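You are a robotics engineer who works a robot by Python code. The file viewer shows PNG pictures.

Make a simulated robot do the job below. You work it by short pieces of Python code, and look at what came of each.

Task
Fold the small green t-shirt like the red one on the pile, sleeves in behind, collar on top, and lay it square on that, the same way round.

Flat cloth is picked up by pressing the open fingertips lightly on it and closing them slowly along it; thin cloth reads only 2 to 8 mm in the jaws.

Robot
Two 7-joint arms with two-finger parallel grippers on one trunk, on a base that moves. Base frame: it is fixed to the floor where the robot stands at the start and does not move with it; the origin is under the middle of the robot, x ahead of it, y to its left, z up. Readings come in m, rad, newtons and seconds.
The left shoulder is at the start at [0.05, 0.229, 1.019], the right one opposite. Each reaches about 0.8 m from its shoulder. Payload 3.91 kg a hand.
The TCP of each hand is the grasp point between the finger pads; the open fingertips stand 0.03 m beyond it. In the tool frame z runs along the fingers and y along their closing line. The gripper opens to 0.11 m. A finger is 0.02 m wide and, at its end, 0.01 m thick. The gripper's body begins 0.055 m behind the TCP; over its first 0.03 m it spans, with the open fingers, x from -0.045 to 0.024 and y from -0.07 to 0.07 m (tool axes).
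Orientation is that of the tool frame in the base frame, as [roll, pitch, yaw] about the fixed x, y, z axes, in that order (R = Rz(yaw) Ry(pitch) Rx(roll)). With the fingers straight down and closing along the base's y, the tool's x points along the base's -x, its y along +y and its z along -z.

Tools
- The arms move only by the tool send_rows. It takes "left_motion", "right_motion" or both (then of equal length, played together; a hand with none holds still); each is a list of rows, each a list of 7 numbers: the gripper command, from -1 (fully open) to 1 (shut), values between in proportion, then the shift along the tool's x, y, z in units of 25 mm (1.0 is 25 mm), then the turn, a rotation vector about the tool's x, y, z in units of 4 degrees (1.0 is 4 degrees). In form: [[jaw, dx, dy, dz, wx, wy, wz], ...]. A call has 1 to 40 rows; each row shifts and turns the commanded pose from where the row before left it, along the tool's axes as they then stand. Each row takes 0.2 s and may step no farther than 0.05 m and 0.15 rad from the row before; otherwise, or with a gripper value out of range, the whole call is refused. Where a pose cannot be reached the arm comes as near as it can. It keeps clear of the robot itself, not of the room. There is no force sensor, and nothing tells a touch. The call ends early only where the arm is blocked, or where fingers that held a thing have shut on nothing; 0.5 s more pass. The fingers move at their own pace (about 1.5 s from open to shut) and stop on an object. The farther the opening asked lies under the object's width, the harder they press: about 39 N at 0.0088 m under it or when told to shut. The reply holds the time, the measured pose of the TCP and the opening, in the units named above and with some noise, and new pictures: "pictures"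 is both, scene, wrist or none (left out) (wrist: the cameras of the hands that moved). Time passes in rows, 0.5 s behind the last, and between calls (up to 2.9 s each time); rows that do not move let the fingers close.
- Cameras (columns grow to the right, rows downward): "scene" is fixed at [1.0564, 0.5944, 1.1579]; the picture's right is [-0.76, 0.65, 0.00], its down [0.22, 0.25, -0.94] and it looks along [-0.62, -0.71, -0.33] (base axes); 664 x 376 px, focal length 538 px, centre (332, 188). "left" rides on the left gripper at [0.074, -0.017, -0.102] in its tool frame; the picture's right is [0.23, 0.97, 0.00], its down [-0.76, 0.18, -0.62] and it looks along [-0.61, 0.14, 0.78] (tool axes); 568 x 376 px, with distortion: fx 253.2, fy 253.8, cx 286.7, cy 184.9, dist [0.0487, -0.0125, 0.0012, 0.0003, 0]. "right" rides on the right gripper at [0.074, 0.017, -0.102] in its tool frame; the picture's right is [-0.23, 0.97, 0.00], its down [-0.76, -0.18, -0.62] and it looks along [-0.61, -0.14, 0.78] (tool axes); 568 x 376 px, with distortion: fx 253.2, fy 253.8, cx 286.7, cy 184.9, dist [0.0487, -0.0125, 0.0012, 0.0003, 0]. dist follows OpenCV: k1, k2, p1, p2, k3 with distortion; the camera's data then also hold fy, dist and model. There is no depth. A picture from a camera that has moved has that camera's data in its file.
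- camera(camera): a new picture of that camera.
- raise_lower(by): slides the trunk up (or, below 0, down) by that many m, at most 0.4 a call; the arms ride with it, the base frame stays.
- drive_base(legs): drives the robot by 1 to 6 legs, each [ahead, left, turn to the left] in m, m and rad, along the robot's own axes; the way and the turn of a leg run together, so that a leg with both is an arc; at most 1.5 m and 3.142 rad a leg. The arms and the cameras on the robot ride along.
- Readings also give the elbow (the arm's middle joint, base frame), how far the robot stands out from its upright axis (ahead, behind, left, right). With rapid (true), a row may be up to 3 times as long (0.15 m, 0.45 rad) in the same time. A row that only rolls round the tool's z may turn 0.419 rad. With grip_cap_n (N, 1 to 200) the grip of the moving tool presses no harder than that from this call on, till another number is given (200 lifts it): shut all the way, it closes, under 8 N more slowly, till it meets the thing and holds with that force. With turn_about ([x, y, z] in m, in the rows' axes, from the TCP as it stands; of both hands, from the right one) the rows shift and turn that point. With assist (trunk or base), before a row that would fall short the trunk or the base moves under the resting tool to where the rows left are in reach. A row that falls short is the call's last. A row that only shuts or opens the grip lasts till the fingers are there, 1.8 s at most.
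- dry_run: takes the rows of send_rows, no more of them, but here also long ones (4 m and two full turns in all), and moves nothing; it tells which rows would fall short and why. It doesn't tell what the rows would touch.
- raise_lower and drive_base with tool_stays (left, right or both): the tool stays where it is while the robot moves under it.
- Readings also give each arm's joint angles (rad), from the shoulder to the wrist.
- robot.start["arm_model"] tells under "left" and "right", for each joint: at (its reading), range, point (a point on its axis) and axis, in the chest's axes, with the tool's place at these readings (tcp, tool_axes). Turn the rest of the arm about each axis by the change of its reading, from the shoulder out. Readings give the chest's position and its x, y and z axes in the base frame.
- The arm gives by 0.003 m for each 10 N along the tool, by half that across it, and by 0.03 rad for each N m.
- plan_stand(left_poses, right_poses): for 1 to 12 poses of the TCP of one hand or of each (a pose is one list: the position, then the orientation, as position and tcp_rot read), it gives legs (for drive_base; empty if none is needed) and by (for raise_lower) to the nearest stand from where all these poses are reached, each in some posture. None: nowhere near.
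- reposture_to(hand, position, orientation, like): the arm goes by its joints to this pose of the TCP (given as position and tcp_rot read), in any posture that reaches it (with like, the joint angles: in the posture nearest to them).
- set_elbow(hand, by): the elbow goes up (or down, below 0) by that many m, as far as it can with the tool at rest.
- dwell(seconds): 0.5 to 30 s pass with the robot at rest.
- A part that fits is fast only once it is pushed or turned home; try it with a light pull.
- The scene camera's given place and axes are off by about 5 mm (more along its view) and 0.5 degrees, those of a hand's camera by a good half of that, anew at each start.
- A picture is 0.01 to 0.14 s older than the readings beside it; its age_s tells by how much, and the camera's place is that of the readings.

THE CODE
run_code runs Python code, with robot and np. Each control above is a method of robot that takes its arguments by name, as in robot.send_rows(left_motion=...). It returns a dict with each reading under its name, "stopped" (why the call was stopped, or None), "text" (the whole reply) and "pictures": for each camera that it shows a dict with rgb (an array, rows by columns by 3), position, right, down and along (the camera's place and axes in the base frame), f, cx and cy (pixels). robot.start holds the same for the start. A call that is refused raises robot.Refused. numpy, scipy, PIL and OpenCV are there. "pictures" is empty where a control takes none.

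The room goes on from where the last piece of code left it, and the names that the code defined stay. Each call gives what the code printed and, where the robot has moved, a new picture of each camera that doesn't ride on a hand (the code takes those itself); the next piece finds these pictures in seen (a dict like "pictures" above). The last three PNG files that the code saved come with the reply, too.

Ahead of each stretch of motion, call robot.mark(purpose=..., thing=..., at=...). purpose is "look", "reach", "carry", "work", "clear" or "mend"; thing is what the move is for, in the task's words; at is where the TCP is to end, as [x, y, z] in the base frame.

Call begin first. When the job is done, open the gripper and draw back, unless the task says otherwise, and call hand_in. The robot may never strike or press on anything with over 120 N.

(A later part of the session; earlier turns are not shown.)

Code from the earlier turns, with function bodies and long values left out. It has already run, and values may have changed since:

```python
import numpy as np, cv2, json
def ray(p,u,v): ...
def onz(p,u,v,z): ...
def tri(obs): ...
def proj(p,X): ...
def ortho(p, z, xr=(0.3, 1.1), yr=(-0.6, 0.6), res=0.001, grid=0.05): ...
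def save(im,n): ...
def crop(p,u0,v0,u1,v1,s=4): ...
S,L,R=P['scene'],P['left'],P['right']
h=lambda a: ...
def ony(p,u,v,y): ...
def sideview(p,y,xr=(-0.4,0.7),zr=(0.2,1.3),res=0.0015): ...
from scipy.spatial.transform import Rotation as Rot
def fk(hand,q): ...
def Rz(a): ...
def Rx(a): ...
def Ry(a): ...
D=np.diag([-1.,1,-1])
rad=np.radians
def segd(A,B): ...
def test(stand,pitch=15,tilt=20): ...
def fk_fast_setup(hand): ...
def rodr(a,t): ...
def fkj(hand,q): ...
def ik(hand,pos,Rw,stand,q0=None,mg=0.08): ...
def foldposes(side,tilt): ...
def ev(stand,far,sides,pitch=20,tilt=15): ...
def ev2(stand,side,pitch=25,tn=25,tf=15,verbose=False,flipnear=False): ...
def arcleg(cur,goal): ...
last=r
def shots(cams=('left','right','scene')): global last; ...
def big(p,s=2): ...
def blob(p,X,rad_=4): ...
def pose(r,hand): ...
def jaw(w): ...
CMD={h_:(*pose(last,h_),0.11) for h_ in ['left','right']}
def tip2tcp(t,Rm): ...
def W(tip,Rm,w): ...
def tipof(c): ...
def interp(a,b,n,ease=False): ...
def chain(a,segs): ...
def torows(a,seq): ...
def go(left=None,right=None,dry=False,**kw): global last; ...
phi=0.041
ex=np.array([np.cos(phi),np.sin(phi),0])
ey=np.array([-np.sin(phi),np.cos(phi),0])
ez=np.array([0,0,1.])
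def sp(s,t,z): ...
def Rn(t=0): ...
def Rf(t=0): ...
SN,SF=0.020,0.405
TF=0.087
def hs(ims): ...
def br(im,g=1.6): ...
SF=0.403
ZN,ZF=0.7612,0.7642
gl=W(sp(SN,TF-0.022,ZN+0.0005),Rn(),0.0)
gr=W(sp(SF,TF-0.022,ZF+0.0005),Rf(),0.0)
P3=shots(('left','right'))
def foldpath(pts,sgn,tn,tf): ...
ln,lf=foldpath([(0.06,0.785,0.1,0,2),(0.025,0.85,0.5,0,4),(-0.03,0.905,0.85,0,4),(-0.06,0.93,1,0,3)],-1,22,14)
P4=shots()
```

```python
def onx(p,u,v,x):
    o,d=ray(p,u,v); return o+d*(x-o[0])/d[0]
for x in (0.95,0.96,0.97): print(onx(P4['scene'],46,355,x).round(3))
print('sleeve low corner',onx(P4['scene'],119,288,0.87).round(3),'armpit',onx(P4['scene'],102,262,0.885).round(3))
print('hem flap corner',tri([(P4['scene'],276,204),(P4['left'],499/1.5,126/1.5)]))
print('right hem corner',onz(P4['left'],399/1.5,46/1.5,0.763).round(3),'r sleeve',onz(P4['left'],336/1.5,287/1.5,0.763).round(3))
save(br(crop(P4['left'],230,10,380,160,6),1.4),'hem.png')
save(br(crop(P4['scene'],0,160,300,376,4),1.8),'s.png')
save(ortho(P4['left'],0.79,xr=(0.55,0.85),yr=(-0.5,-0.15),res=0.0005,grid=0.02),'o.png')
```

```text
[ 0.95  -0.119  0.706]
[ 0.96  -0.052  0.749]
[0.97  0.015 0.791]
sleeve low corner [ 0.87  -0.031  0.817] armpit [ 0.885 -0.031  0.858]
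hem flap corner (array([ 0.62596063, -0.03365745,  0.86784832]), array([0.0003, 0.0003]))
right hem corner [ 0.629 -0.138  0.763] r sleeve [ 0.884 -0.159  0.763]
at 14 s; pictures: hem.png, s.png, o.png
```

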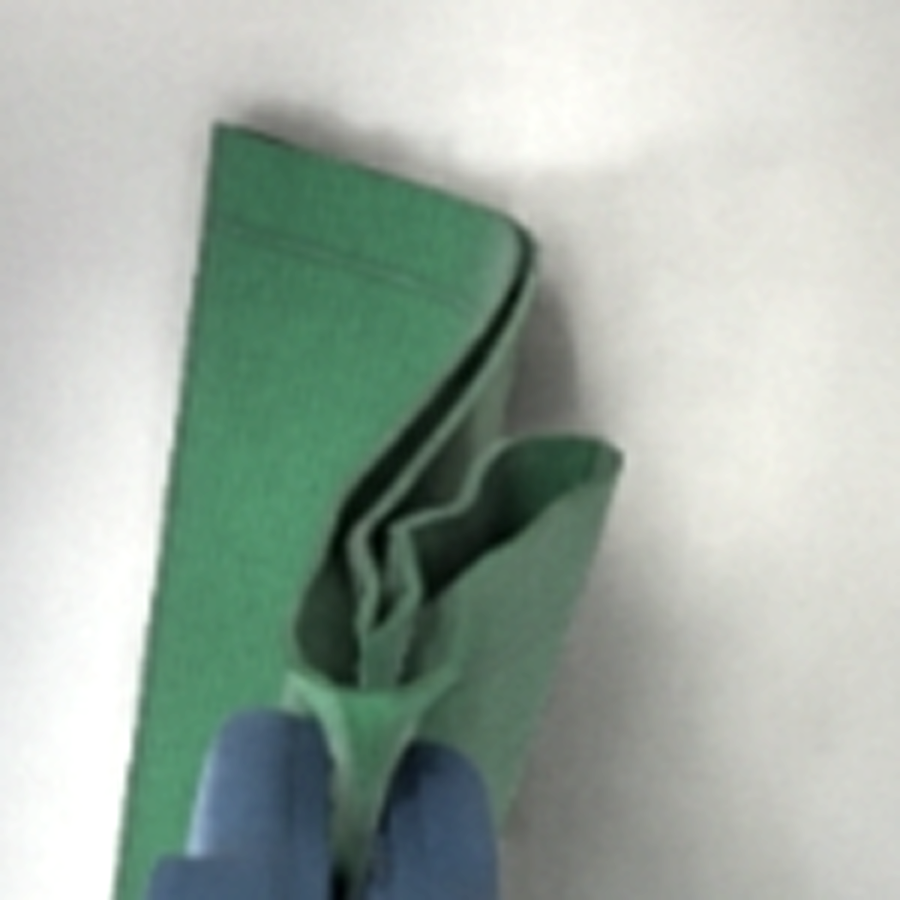

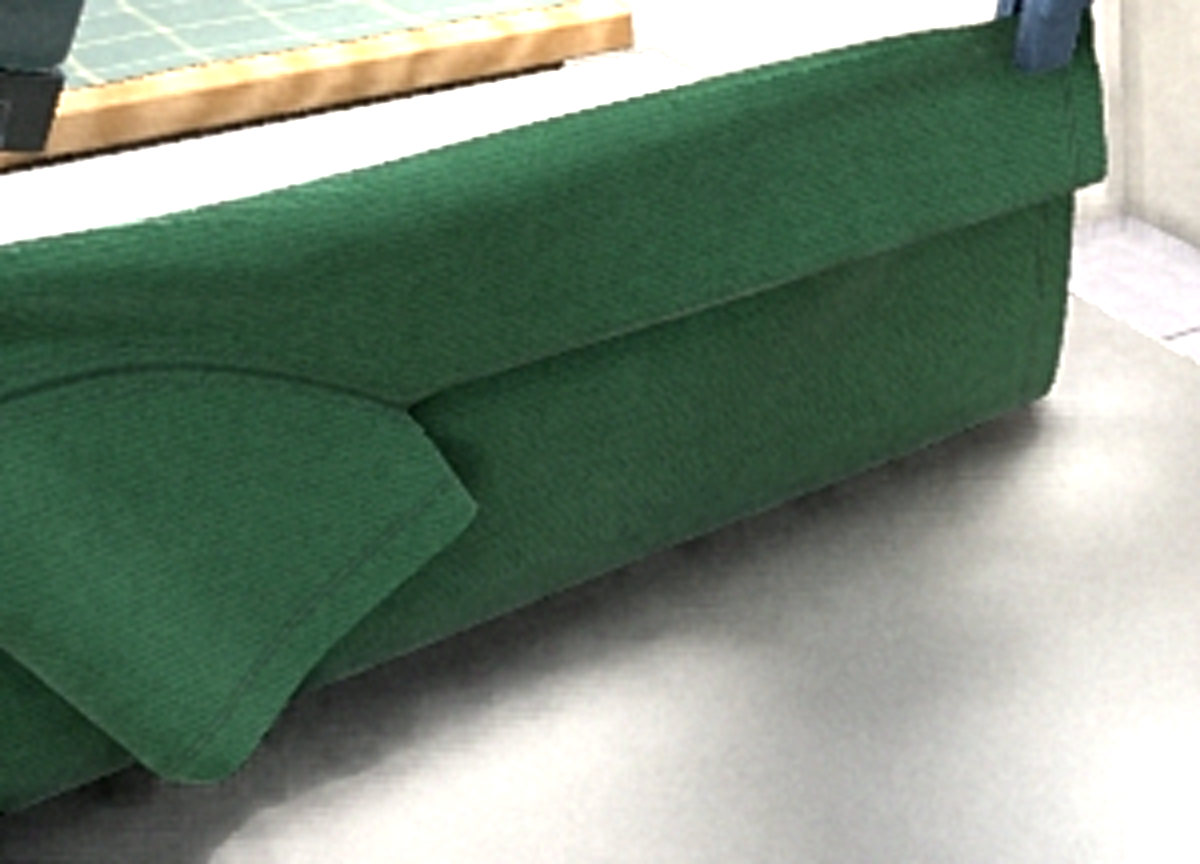

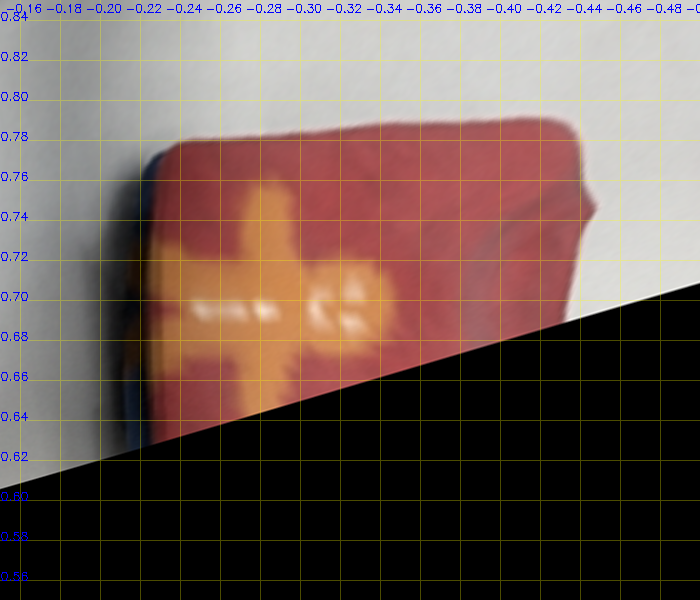

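```python
ln,lf=foldpath([(-0.03,0.912,0.75,0,2),(0.035,0.827,0.8,0,6),(0.085,0.784,0.95,0,4),(0.105,0.774,1,0,3)],-1,32,22)
l=chain(CMD['left'],ln);r_=chain(CMD['right'],lf)
rr=go(l,r_,dry=True)
if 'every row is in reach' in rr['text']:
    robot.mark(purpose='work',thing='left side and sleeve of the green t-shirt',at=[float(v) for v in ln[-1][0][0]])
    r=go(l,r_)
    P5=shots()
    save(br(np.hstack([big(P5['left'],1.5),big(P5['right'],1.5)]),1.3),'w.png')
    save(br(big(P5['scene']),1.2),'s.png')
```

```text
right hand would fall short: row 15 (row 15: the arm is stretched; short by 0.008 m and 0.0 rad; no clear posture reaches the last pose from here; it does with the base 0.1 m ahead and 0.0 to the left; it does with the tool turned by [0.175, -0.14, 0.122] rad about the base axes; with assist the robot looks for a place from which the rows are in reach)
at 15 s; pictures: scene
```

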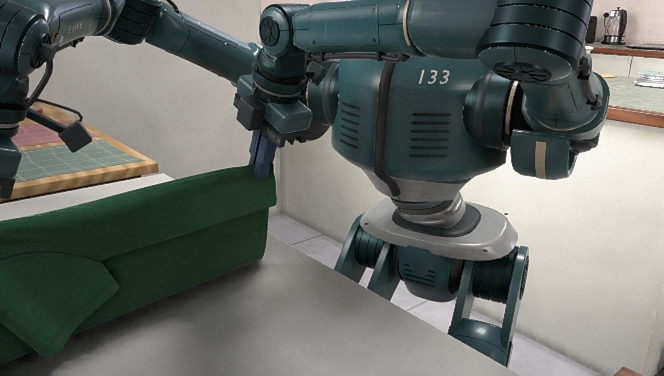

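```python
pts=[(-0.03,0.912,0.75,0,2),(0.035,0.827,0.8,0,6),(0.085,0.784,0.95,0,4),(0.103,0.774,1,0,3)]
ln,_=foldpath(pts,-1,32,15)
lf=[(W(sp(SF,t,z+0.003),Rz(phi)@Rx(rad(-15))@Ry(rad(-p))@D,0),n) for (t,z,k,w,n),p in zip(pts,[20,21,22,23])]
l=chain(CMD['left'],ln);r_=chain(CMD['right'],lf)
rr=go(l,r_,dry=True)
if 'every row is in reach' in rr['text']:
    robot.mark(purpose='work',thing='left side and sleeve of the green t-shirt',at=[float(v) for v in ln[-1][0][0]])
    r=go(l,r_)
    P5=shots()
    save(br(np.hstack([big(P5['left'],1.5),big(P5['right'],1.5)]),1.3),'w.png')
    save(br(big(P5['scene']),1.2),'s.png')
```

```text
every row is in reach
left tip [0.6433 0.1248 0.7739] err mm [ 0.4 -0.  -0. ] rot err [ 0.002 -0.004  0.001] open 0.0035 q [ 1.65  0.69 -1.87  2.21 -1.44  0.81 -2.02]
right tip [1.025  0.1408 0.7771] err mm [-0.4  0.4  0. ] rot err [-0.004 -0.001  0.004] open 0.0035 q [ 1.67 -0.1  -2.18  0.64 -1.49  1.29 -2.15]
t 18.5 stopped None chest [0.3581, 0.0195, 1.0193]
at 19 s; pictures: scene, w.png, s.png
```

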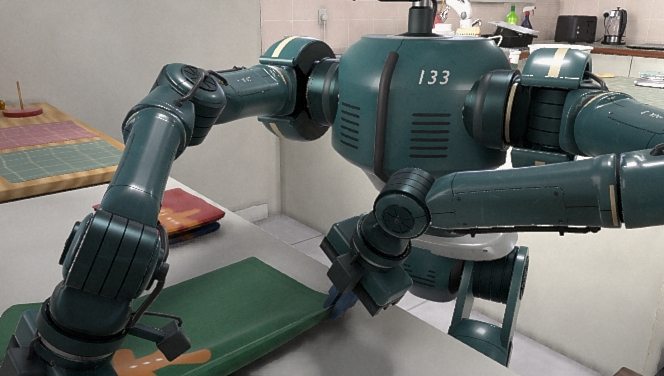

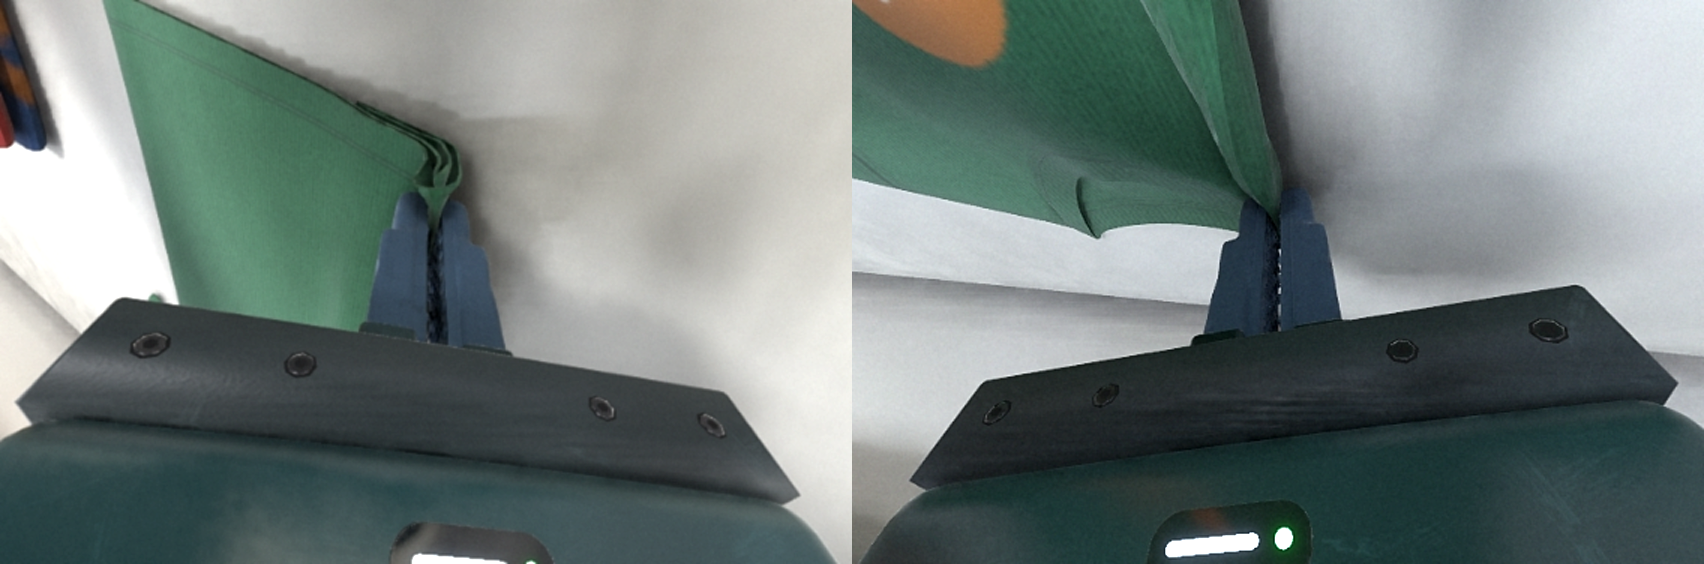

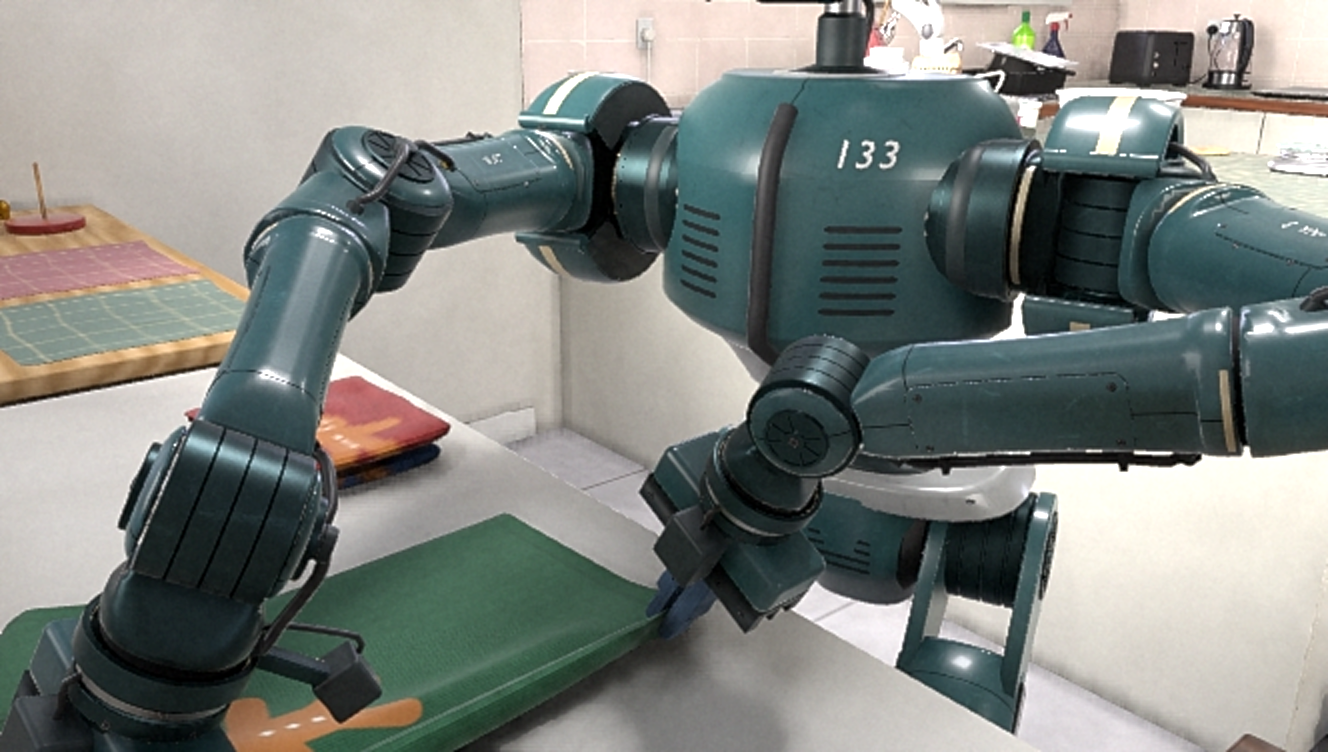

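```python
def stand_now(r=None):
    r=r or last;c=r['chest position'];a=r['chest axes'][0];return (c[0],c[1],np.arctan2(a[1],a[0]),c[2])
def rf(p,st=None):
    st=st or stand_now();q=Rz(st[2])@np.array([p[0],p[1],0]);return np.array([st[0]+q[0],st[1]+q[1],p[2]])
st=stand_now();print(st)
cl,cr=CMD['left'],CMD['right']
tl,tr=tipof(cl),tipof(cr)
l=chain(cl,[(W(tl+0.008*ey+0.006*ez,cl[1],0.028),3),(W(tl+0.035*ey+0.04*ez,cl[1],0.035),3),(W(rf((0.53,0.20,0.97)),Rz(st[2]+rad(10))@Ry(rad(-12))@D,0.052),14,True)])
r_=chain(cr,[(W(tr+0.008*ey+0.004*ez,cr[1],0.028),3),(W(tr+0.02*ey+0.04*ez-0.015*ex,cr[1],0.035),3),(W(rf((0.34,-0.04,1.02)),Rz(st[2]+rad(5))@D,0.052),14,True)])
rr=go(l,r_,dry=True)
ql=np.array(last['left_joint angles']);qr=np.array(last['right_joint angles'])
cs=[]
for a,b in zip(l,r_):
    ql,e1,A=ik('left',a[0],a[1],st,ql);qr,e2,B=ik('right',b[0],b[1],st,qr);cs.append(round(segd(A,B),2))
print(cs)
if 'every row is in reach' in rr['text'] and min(cs)>0.17:
    robot.mark(purpose='clear',thing='small green t-shirt',at=[float(v) for v in l[-1][0]])
    r=go(l,r_)
    P6=shots()
    save(br(np.hstack([big(P6['left'],1.5),big(P6['right'],1.5)]),1.3),'w.png')
    save(br(hs([ortho(P6['right'],0.765,xr=(0.55,1.15),yr=(-0.3,0.3),res=0.0008),ortho(P6['scene'],0.765,xr=(0.55,1.15),yr=(-0.3,0.3),res=0.0008)]),1.2),'o.png')
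```

```text
(0.3581, 0.0195, np.float64(0.32393250710507787), 1.0193)
every row is in reach
[np.float64(0.26), np.float64(0.26), np.float64(0.26), np.float64(0.26), np.float64(0.26), np.float64(0.26), np.float64(0.27), np.float64(0.26), np.float64(0.25), np.float64(0.23), np.float64(0.22), np.float64(0.21), np.float64(0.2), np.float64(0.2), np.float64(0.21), np.float64(0.22), np.float64(0.24), np.float64(0.25), np.float64(0.26), np.float64(0.27)]
left tip [0.7972 0.3772 0.9704] err mm [ 0.4 -0.5  0.5] rot err [-0.004  0.004  0.003] open 0.0514 q [ 2.13  0.65 -1.85  1.53 -1.31  1.55 -2.13]
right tip [0.6933 0.0899 1.0203] err mm [ 0.2 -0.   0.3] rot err [ 0.003  0.001 -0.001] open 0.0508 q [ 2.32  0.4  -1.68  1.8  -0.86  1.6  -1.86]
t 26.8 stopped None chest [0.3581, 0.0195, 1.0191]
at 27 s; pictures: scene, w.png, o.png
```

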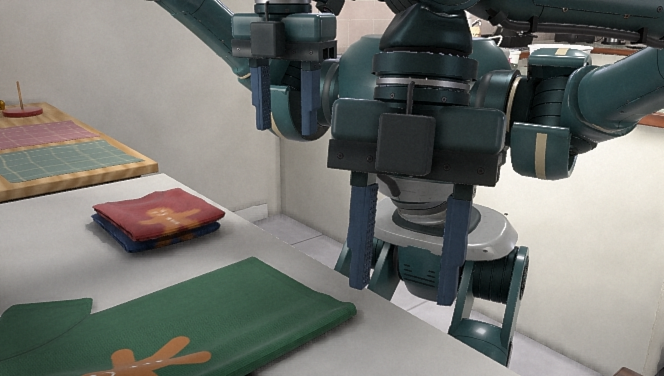

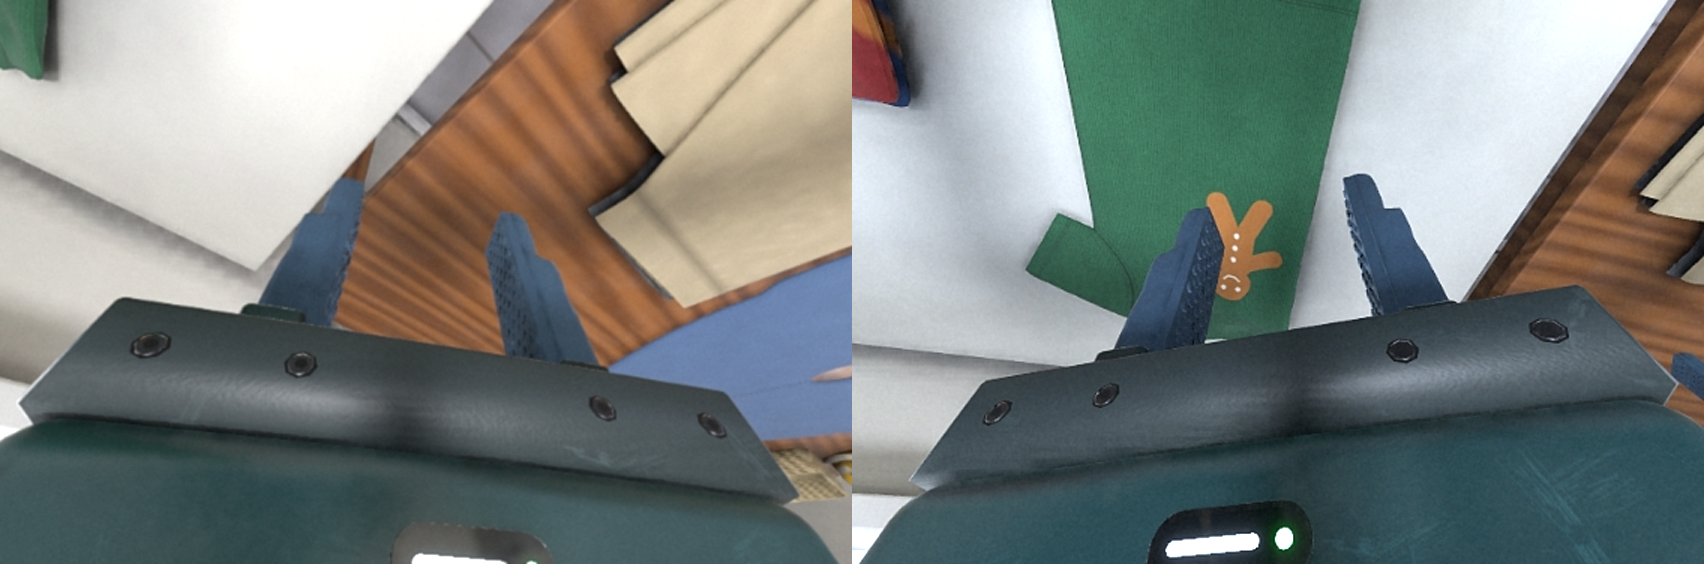

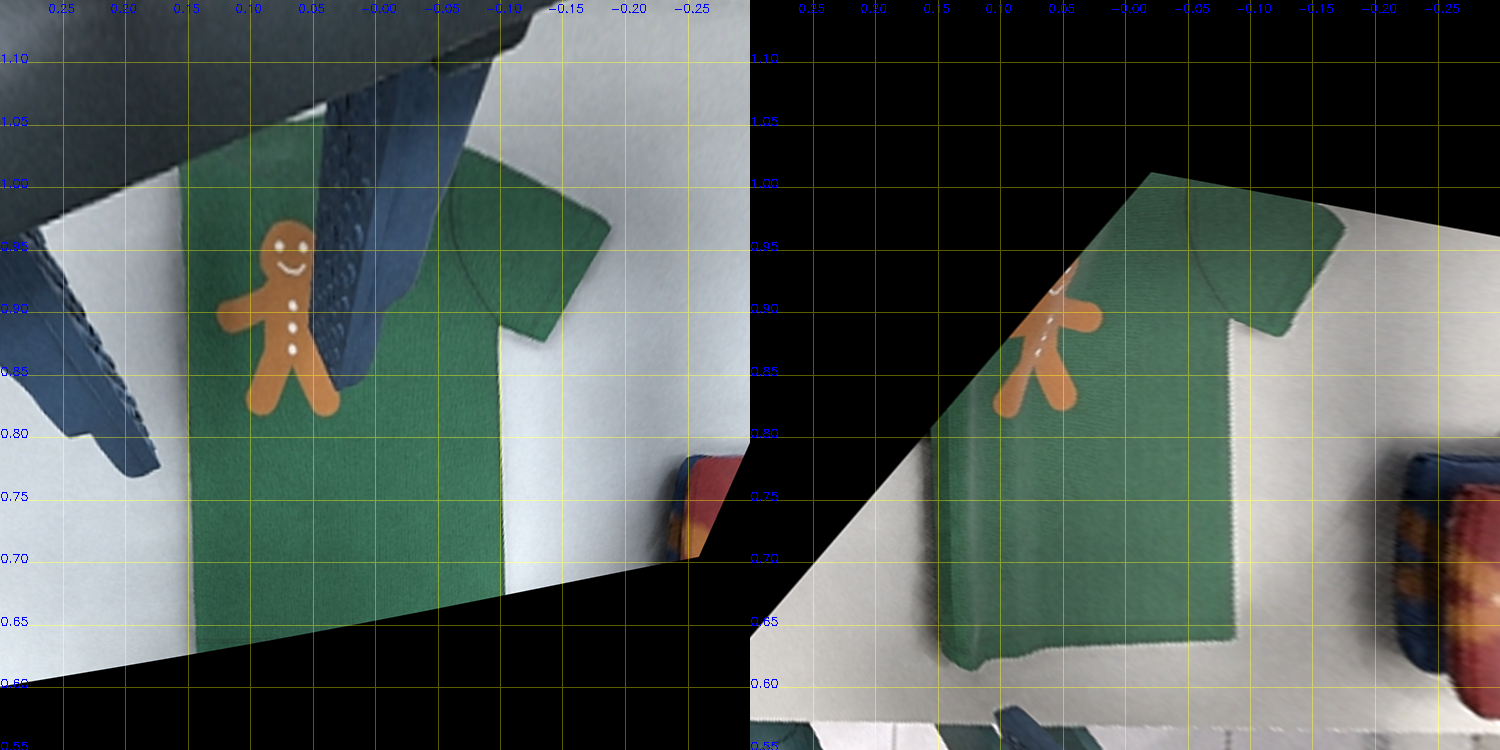

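```python
phi=0.033
ex=np.array([np.cos(phi),np.sin(phi),0]);ey=np.array([-np.sin(phi),np.cos(phi),0])
C0=np.array([0.628,0.0575,0])
def ev3(stand,tn=28,tf=18,verbose=False):
    qn=np.array(last['right_joint angles']);qf=np.array(last['left_joint angles']);E=0;C=1
    for t,z,k in [(-0.087,0.764,0),(-0.025,0.85,0.5),(0.085,0.935,1),(0.0,0.85,1),(-0.068,0.775,1),(-0.10,0.81,1)]:
        a=W(sp(SN,t,z),Rn(tn*k),0);b=W(sp(SF,t,z),Rf(tf*k),0)
        qn,en,A=ik('right',a[0],a[1],stand,qn);qf,ef,B=ik('left',b[0],b[1],stand,qf)
        E=max(E,en,ef);C=min(C,segd(A,B))
        if verbose: print('  %.3f %.3f clear %.3f'%(en,ef,segd(A,B)),qn.round(2),qf.round(2),A[3].round(2),B[3].round(2))
    return round(E,3),round(C,3)
for ps in [-10,-15,-20]:
    print(ps,[(yb,*map(float,ev3((0.36,yb,rad(ps))))) for yb in [-0.06,-0.04,-0.02,0,0.02,0.04]])
ev3((0.36,-0.01,rad(-15)),verbose=True)
```

```text
-10 [(-0.06, 0.0, 0.144), (-0.04, 0.0, 0.154), (-0.02, 0.0, 0.163), (0, 0.0, 0.173), (0.02, 0.005, 0.183), (0.04, 0.013, 0.192)]
-15 [(-0.06, 0.0, 0.137), (-0.04, 0.0, 0.147), (-0.02, 0.0, 0.157), (0, 0.0, 0.168), (0.02, 0.0, 0.178), (0.04, 0.0, 0.189)]
-20 [(-0.06, 0.024, 0.136), (-0.04, 0.0, 0.135), (-0.02, 0.0, 0.146), (0, 0.0, 0.157), (0.02, 0.0, 0.169), (0.04, 0.0, 0.18)]
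  0.000 0.000 clear 0.238 [ 1.98 -0.04 -2.    1.96 -1.31  1.02 -1.6 ] [ 1.7   0.35 -2.    1.11 -1.6   1.11 -2.03] [ 0.63 -0.29  1.14] [0.78 0.21 1.05]
  0.000 0.000 clear 0.232 [ 2.03  0.03 -1.78  1.94 -1.17  1.   -1.64] [ 1.89  0.44 -2.02  1.2  -1.57  1.33 -2.13] [ 0.62 -0.31  1.15] [0.76 0.24 1.1 ]
  0.000 0.000 clear 0.162 [ 2.05 -0.12 -1.57  1.73 -1.08  0.96 -1.63] [ 2.08  0.61 -2.07  1.29 -1.59  1.52 -2.32] [ 0.63 -0.26  1.16] [0.74 0.3  1.14]
  0.000 0.000 clear 0.238 [ 1.94  0.11 -1.78  2.   -1.26  0.79 -1.64] [ 1.9   0.4  -2.08  1.19 -1.61  1.41 -2.15] [ 0.63 -0.33  1.13] [0.76 0.23 1.1 ]
  0.000 0.000 clear 0.268 [ 1.83  0.28 -1.99  2.11 -1.44  0.67 -1.71] [ 1.72  0.18 -2.09  0.96 -1.63  1.34 -2.1 ] [ 0.62 -0.39  1.09] [0.77 0.16 1.05]
  0.000 0.000 clear 0.261 [ 1.89  0.42 -1.93  2.16 -1.31  0.75 -1.84] [ 1.74  0.09 -2.05  0.83 -1.59  1.41 -2.16] [ 0.59 -0.42  1.1 ] [0.77 0.13 1.06]
at 27 s; pictures: none, as the robot has not moved
```

```python
def drive(goal):
    global last
    s0=stand_now();leg=arcleg(s0[:3],goal);print(leg)
    r=robot.drive_base(legs=[leg]);last=r;s1=stand_now()
    for h_ in CMD:
        p,Rm,w=CMD[h_];Q=Rz(s1[2]-s0[2]);p2=Q@(p-np.array([s0[0],s0[1],0]))+np.array([s1[0],s1[1],0])
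        CMD[h_]=(p2,Q@Rm,w);pm,Rmm=pose(r,h_);print(h_,p2.round(4),((pm-p2)*1000).round(1),Rot.from_matrix(Rmm@(Q@Rm).T).as_rotvec().round(3))
    print(r['t'],r['stopped'],s1,r['robot x, y, heading']);return r
robot.mark(purpose='reach',thing='right side of the green t-shirt',at=[0.65,-0.03,0.82])
r=drive((0.357,0.005,rad(-15)))
P7=shots()
save(br(np.hstack([big(P7['left'],1.5),big(P7['right'],1.5)]),1.3),'w.png')
save(br(hs([ortho(P7['left'],0.768,xr=(0.55,1.15),yr=(-0.3,0.3),res=0.0008),ortho(P7['right'],0.768,xr=(0.55,1.15),yr=(-0.3,0.3),res=0.0008)]),1.2),'o.png')
```

```text
[-0.0015722409965291276, -0.01466761294188621, -0.5857318949042273]
left [0.9147 0.0545 0.9993] [-0.1 -0.5 -0. ] [ 0.    -0.002  0.003]
right [ 0.6729 -0.1256  1.05  ] [ 0.5 -0.  -0.1] [ 0.002  0.002 -0.001]
28.9 None (0.3565, 0.0051, np.float64(-0.27454952204592586), 1.019) [0.3553, 0.0049, -0.271]
at 29 s; pictures: scene, w.png, o.png
```

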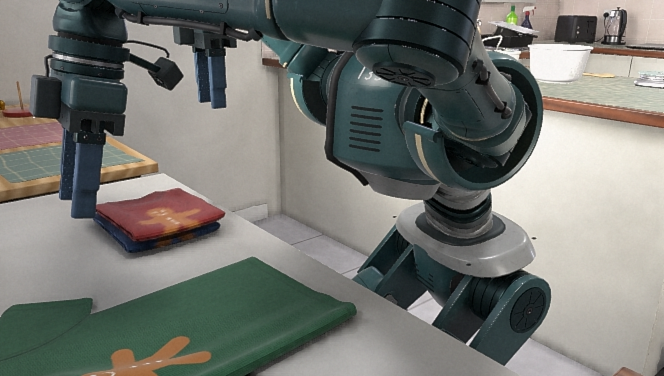

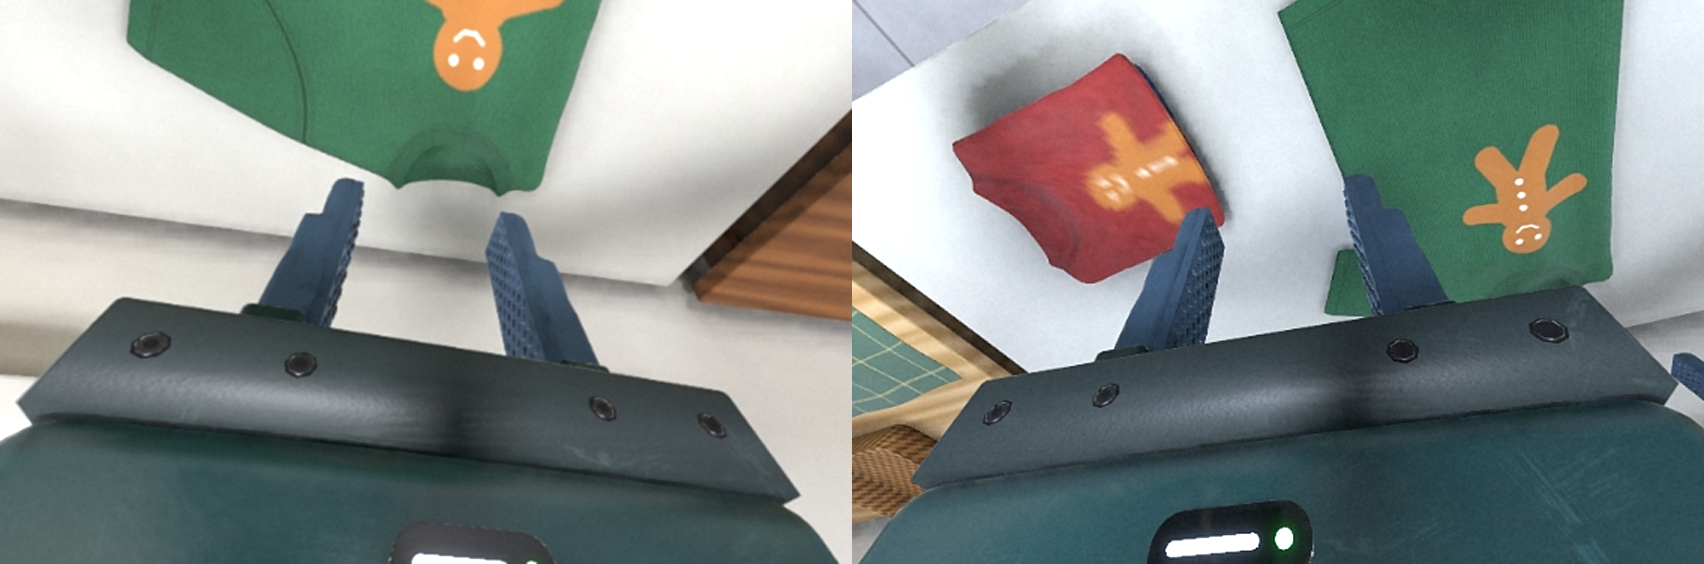

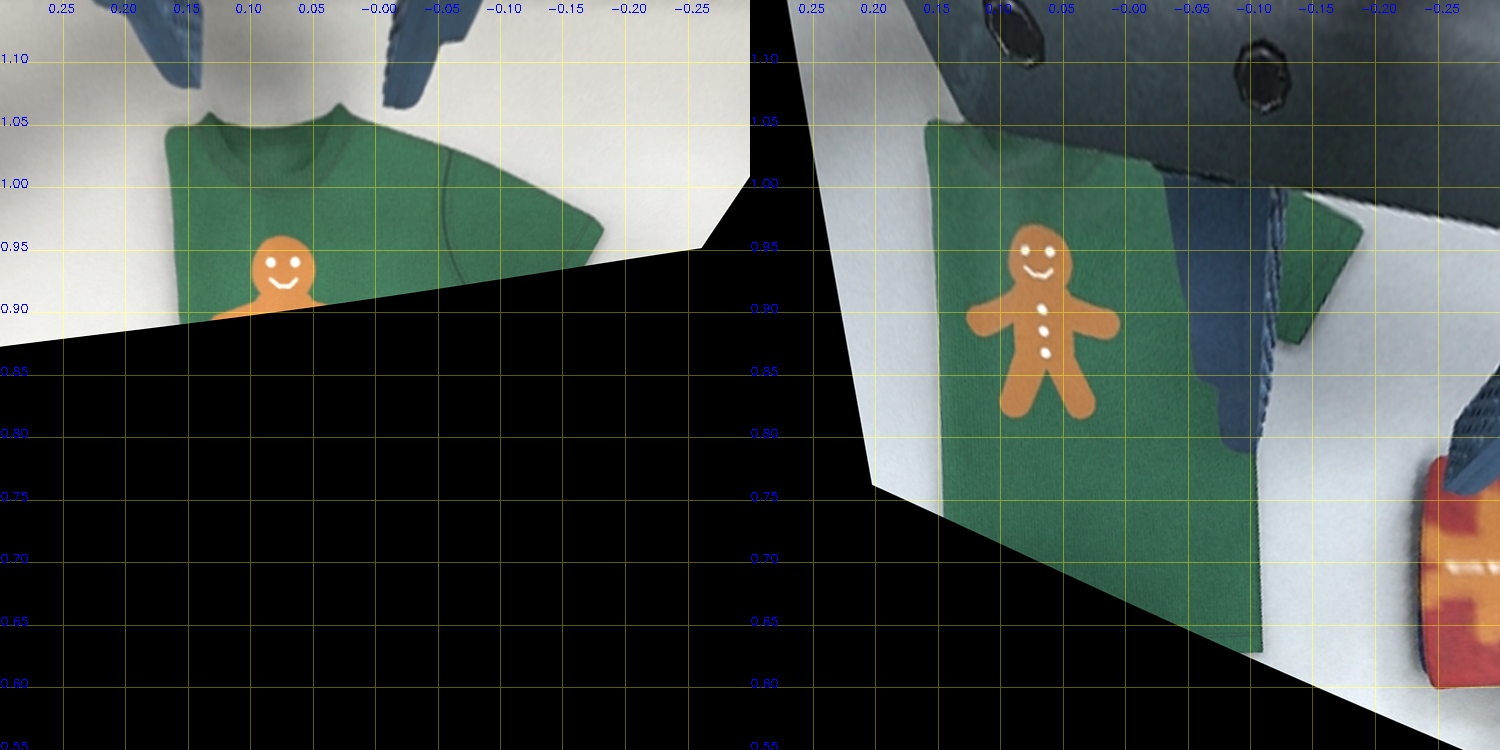

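```python
PL,PR=P7['left'],P7['right']
q=lambda u,v:((u-852)/1.5,v/1.5)
def blob2(p,u,v,rad_=3):
    g=p['rgb'].astype(float)[...,2]
    for _ in range(3):
        u0,v0=int(round(u)),int(round(v));w=g[v0-rad_:v0+rad_+1,u0-rad_:u0+rad_+1];w=np.clip(w-np.percentile(w,50)-8,0,None)
        yy,xx=np.mgrid[-rad_:rad_+1,-rad_:rad_+1];u=u0+(w*xx).sum()/w.sum();v=v0+(w*yy).sum()/w.sum()
    return u,v
print('eye',tri([(PL,*blob2(PL,453/1.5,60/1.5,5)),(PR,*blob2(PR,*q(1519,241))),(P6['right'],*blob2(P6['right'],*q(1224,287),2))]))
print('eye',tri([(PL,*blob2(PL,478/1.5,63/1.5,5)),(PR,*blob2(PR,*q(1538,236))),(P6['right'],*blob2(P6['right'],*q(1238,288),2))]))
for a,b in [((1519,182),(1237,237)),((1521,195),(1235,249)),((1523,207),(1233,260))]:
    print('button',tri([(PR,*blob2(PR,*q(*a))),(P6['right'],*blob2(P6['right'],*q(*b),2))]))
kw=dict(xr=(0.56,0.82),yr=(-0.49,-0.19),res=0.0006,grid=0.02)
for z in (0.79,0.80):
    save(hs([ortho(PR,z,**kw),ortho(R,z,**kw),ortho(P4['left'],z,**kw),ortho(P7['scene'],z,**kw)]),f'o{z}.png')
```

```text
eye (array([0.93877713, 0.05946257, 0.77875748]), array([0.0047, 0.0034, 0.0018]))
eye (array([0.93759561, 0.07784749, 0.78131697]), array([0.0049, 0.0036, 0.0016]))
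button (array([0.8722441 , 0.06641076, 0.76215311]), array([0.0003, 0.0003]))
button (array([0.88739573, 0.0664359 , 0.76558975]), array([0.0003, 0.0003]))
button (array([0.90247002, 0.06627386, 0.76889294]), array([0.0003, 0.0003]))
at 29 s; pictures: o0.79.png, o0.8.png
```

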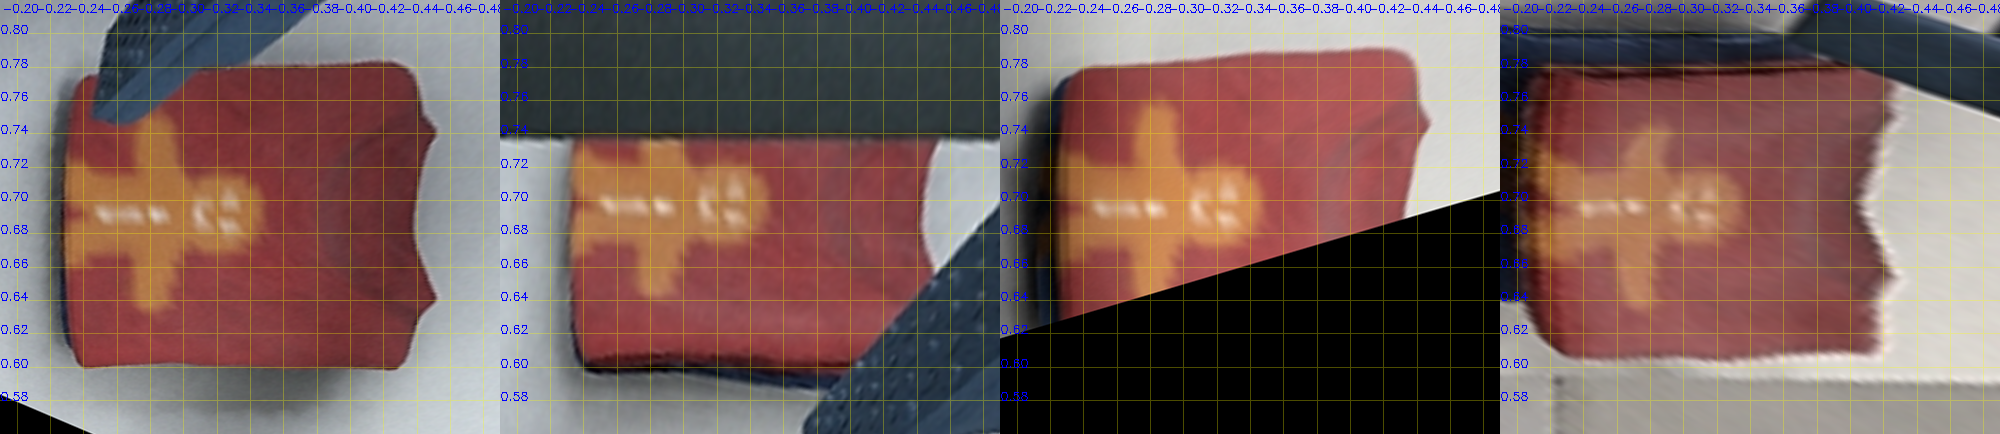

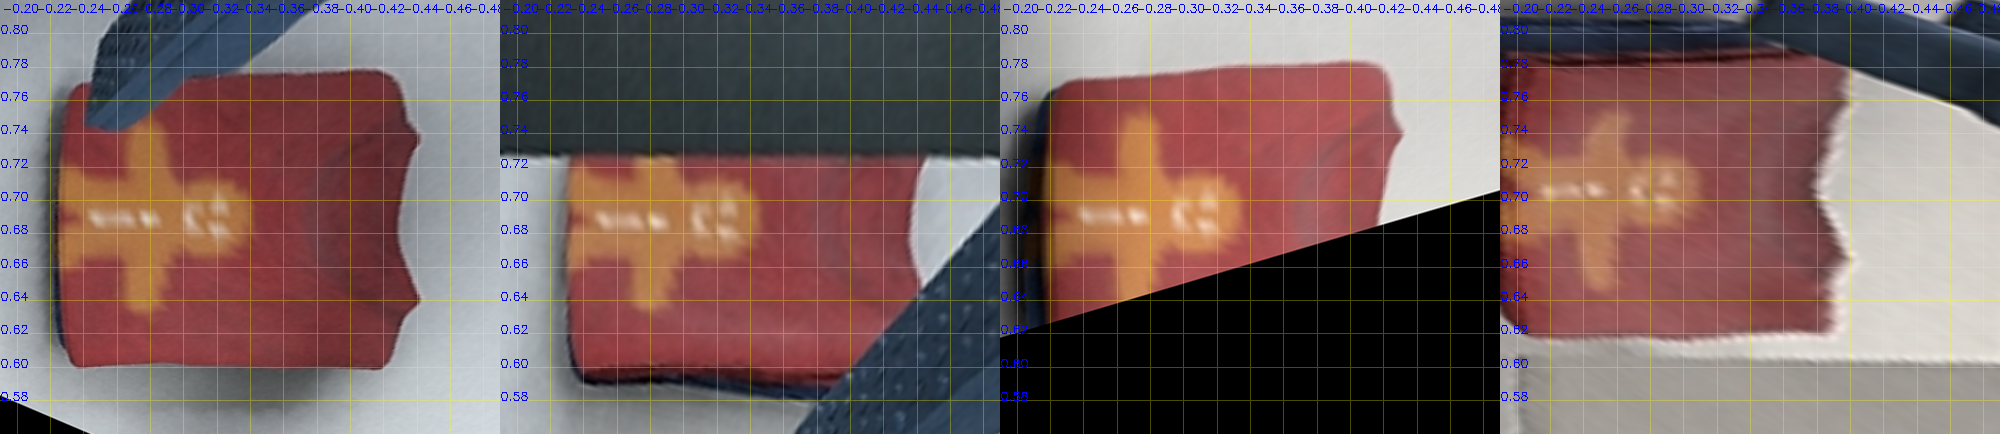

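```python
phi=0.038
ex=np.array([np.cos(phi),np.sin(phi),0]);ey=np.array([-np.sin(phi),np.cos(phi),0])
C0=np.array([0.624,0.0575,0])
SN,SF=0.020,0.402;TF=-0.089
print(sp(SN,TF,0),sp(SF,TF,0))
gn=W(sp(SN,TF,0.785),Rn(),0.052);gf=W(sp(SF,TF,0.789),Rf(),0.052)
robot.mark(purpose='reach',thing='right side of the green t-shirt',at=[float(v) for v in gn[0]])
r=go(interp(CMD['left'],gf,10,True),interp(CMD['right'],gn,10,True))
P8=shots()
save(br(np.hstack([big(P8['left'],1.5),big(P8['right'],1.5)]),1.3),'w.png')
save(br(hs([ortho(P8['right'],0.763,xr=(0.55,0.75),yr=(-0.14,0.18),res=0.0004,grid=0.02),ortho(P8['left'],0.764,xr=(0.92,1.12),yr=(-0.14,0.18),res=0.0004,grid=0.02)]),1.3),'o.png')
save(br(crop(P7['scene'],0,240,400,376,4),1.5),'s.png')
```

```text
[ 0.64736675 -0.03067593  0.        ] [ 1.02909098 -0.01616343  0.        ]
left tip [ 1.0293 -0.0167  0.7891] err mm [ 0.2 -0.5  0.1] rot err [ 0.     0.    -0.001] open 0.0514 q [ 1.73  0.34 -1.96  1.11 -1.6   1.17 -2.02]
right tip [ 0.6472 -0.0299  0.7854] err mm [-0.2  0.9  0.4] rot err [-0.004 -0.     0.001] open 0.0508 q [ 1.98  0.03 -1.94  1.99 -1.31  1.1  -1.63]
t 31.4 stopped None chest [0.3565, 0.0047, 1.0198]
at 31 s; pictures: scene, w.png, o.png, s.png
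```

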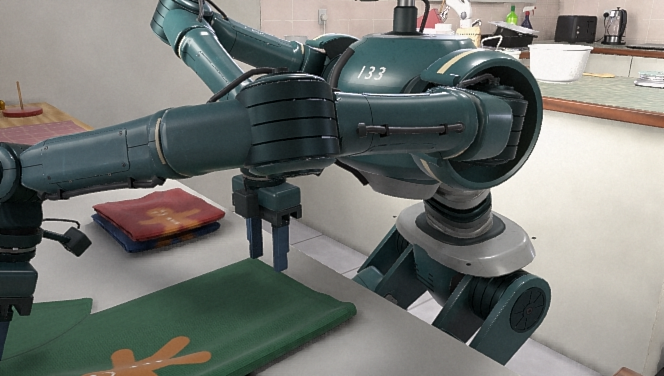

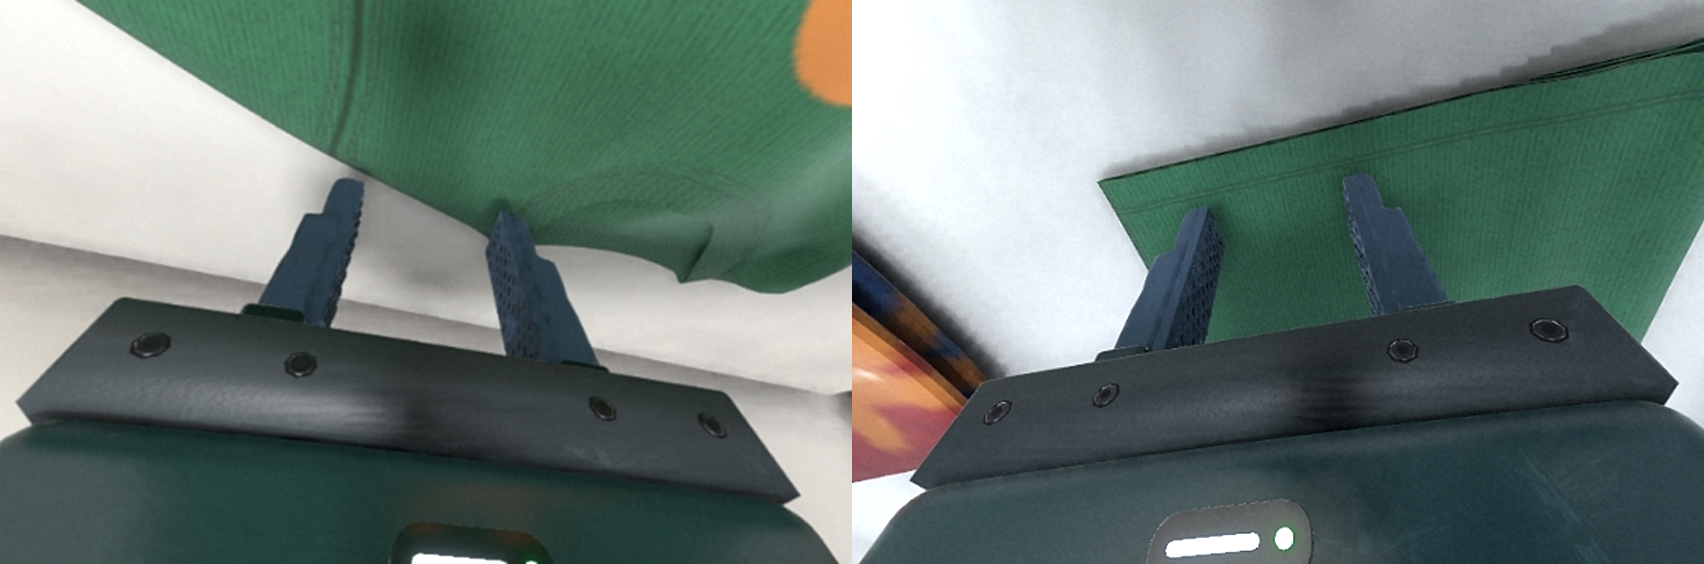

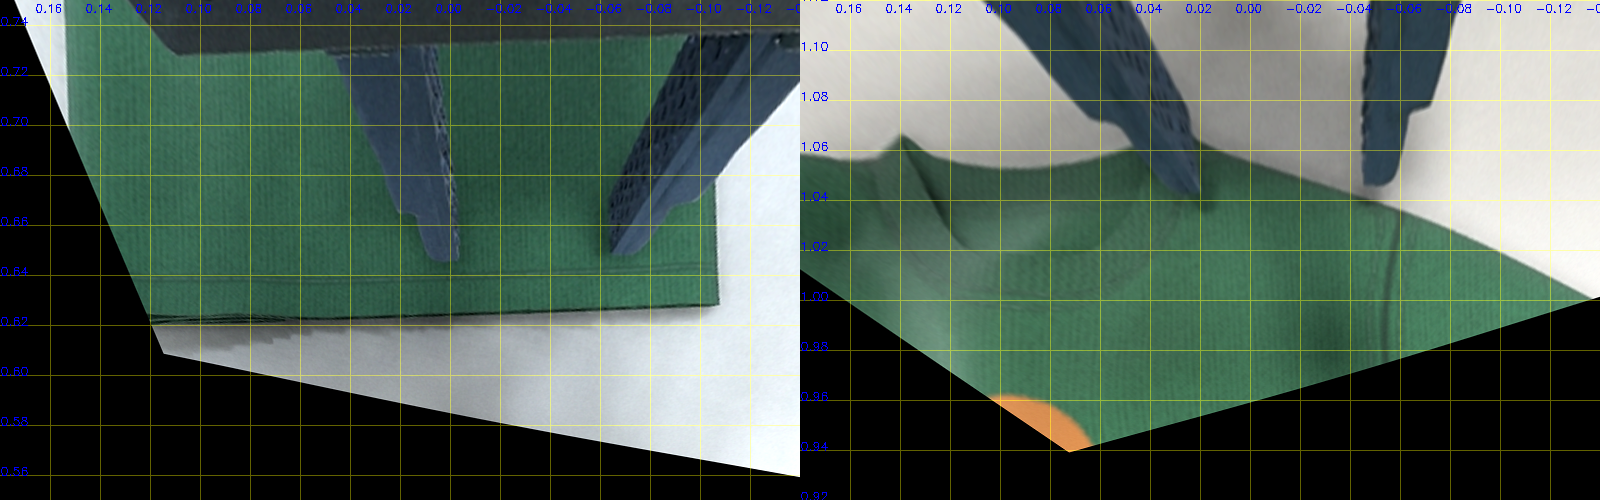

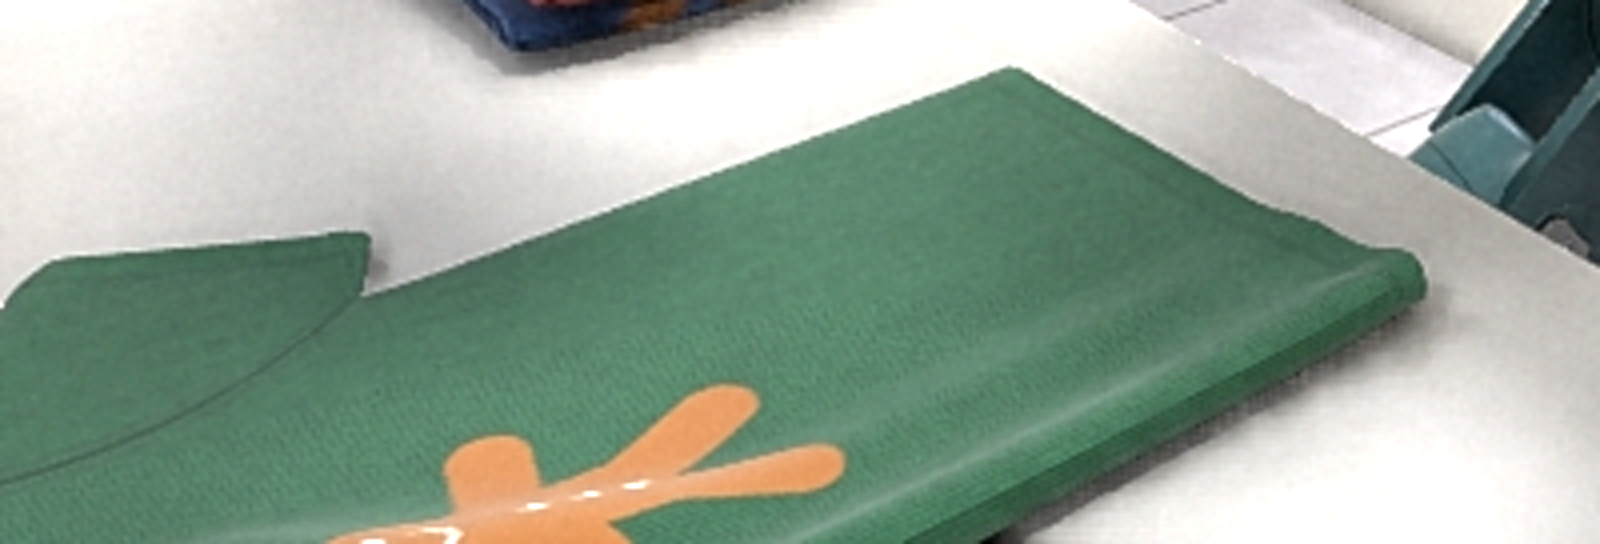

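```python
DF=0.005
def FP(pts,tn,tf):
    ln=[];lf=[]
    for t,z,k,w,n in pts:
        ln.append((W(sp(SN,t,z),Rn(tn*k),w),n));lf.append((W(sp(SF,t+DF,z+0.003),Rf(tf*k),w),n))
    return ln,lf
ln,lf=FP([(TF,0.767,0,0.052,3),(TF,0.7610,0,0.052,2),(TF,0.7610,0,0.052,1),(TF+0.022,0.7615,0,0,9),(TF+0.022,0.7615,0,0,1)],0,0)
robot.mark(purpose='reach',thing='right side of the green t-shirt',at=[float(v) for v in ln[-1][0][0]])
r=go(chain(CMD['left'],lf),chain(CMD['right'],ln))
P9=shots(('left','right'))
save(br(np.hstack([big(P9['left'],1.5),big(P9['right'],1.5)]),1.3),'w.png')
```

```text
left tip [1.028  0.0082 0.7686] err mm [-0.2 -2.6  4. ] rot err [-0.001 -0.005  0.001] open 0.0038 q [ 1.73  0.4  -2.02  1.18 -1.61  1.11 -2.  ]
right tip [ 0.6471 -0.0087  0.763 ] err mm [ 0.6 -0.   1.5] rot err [ 0.002  0.    -0.001] open 0.0032 q [ 1.94 -0.06 -1.97  1.94 -1.34  1.06 -1.6 ]
t 34.6 stopped None chest [0.3563, 0.0048, 1.0185]
at 35 s; pictures: scene, w.png
```

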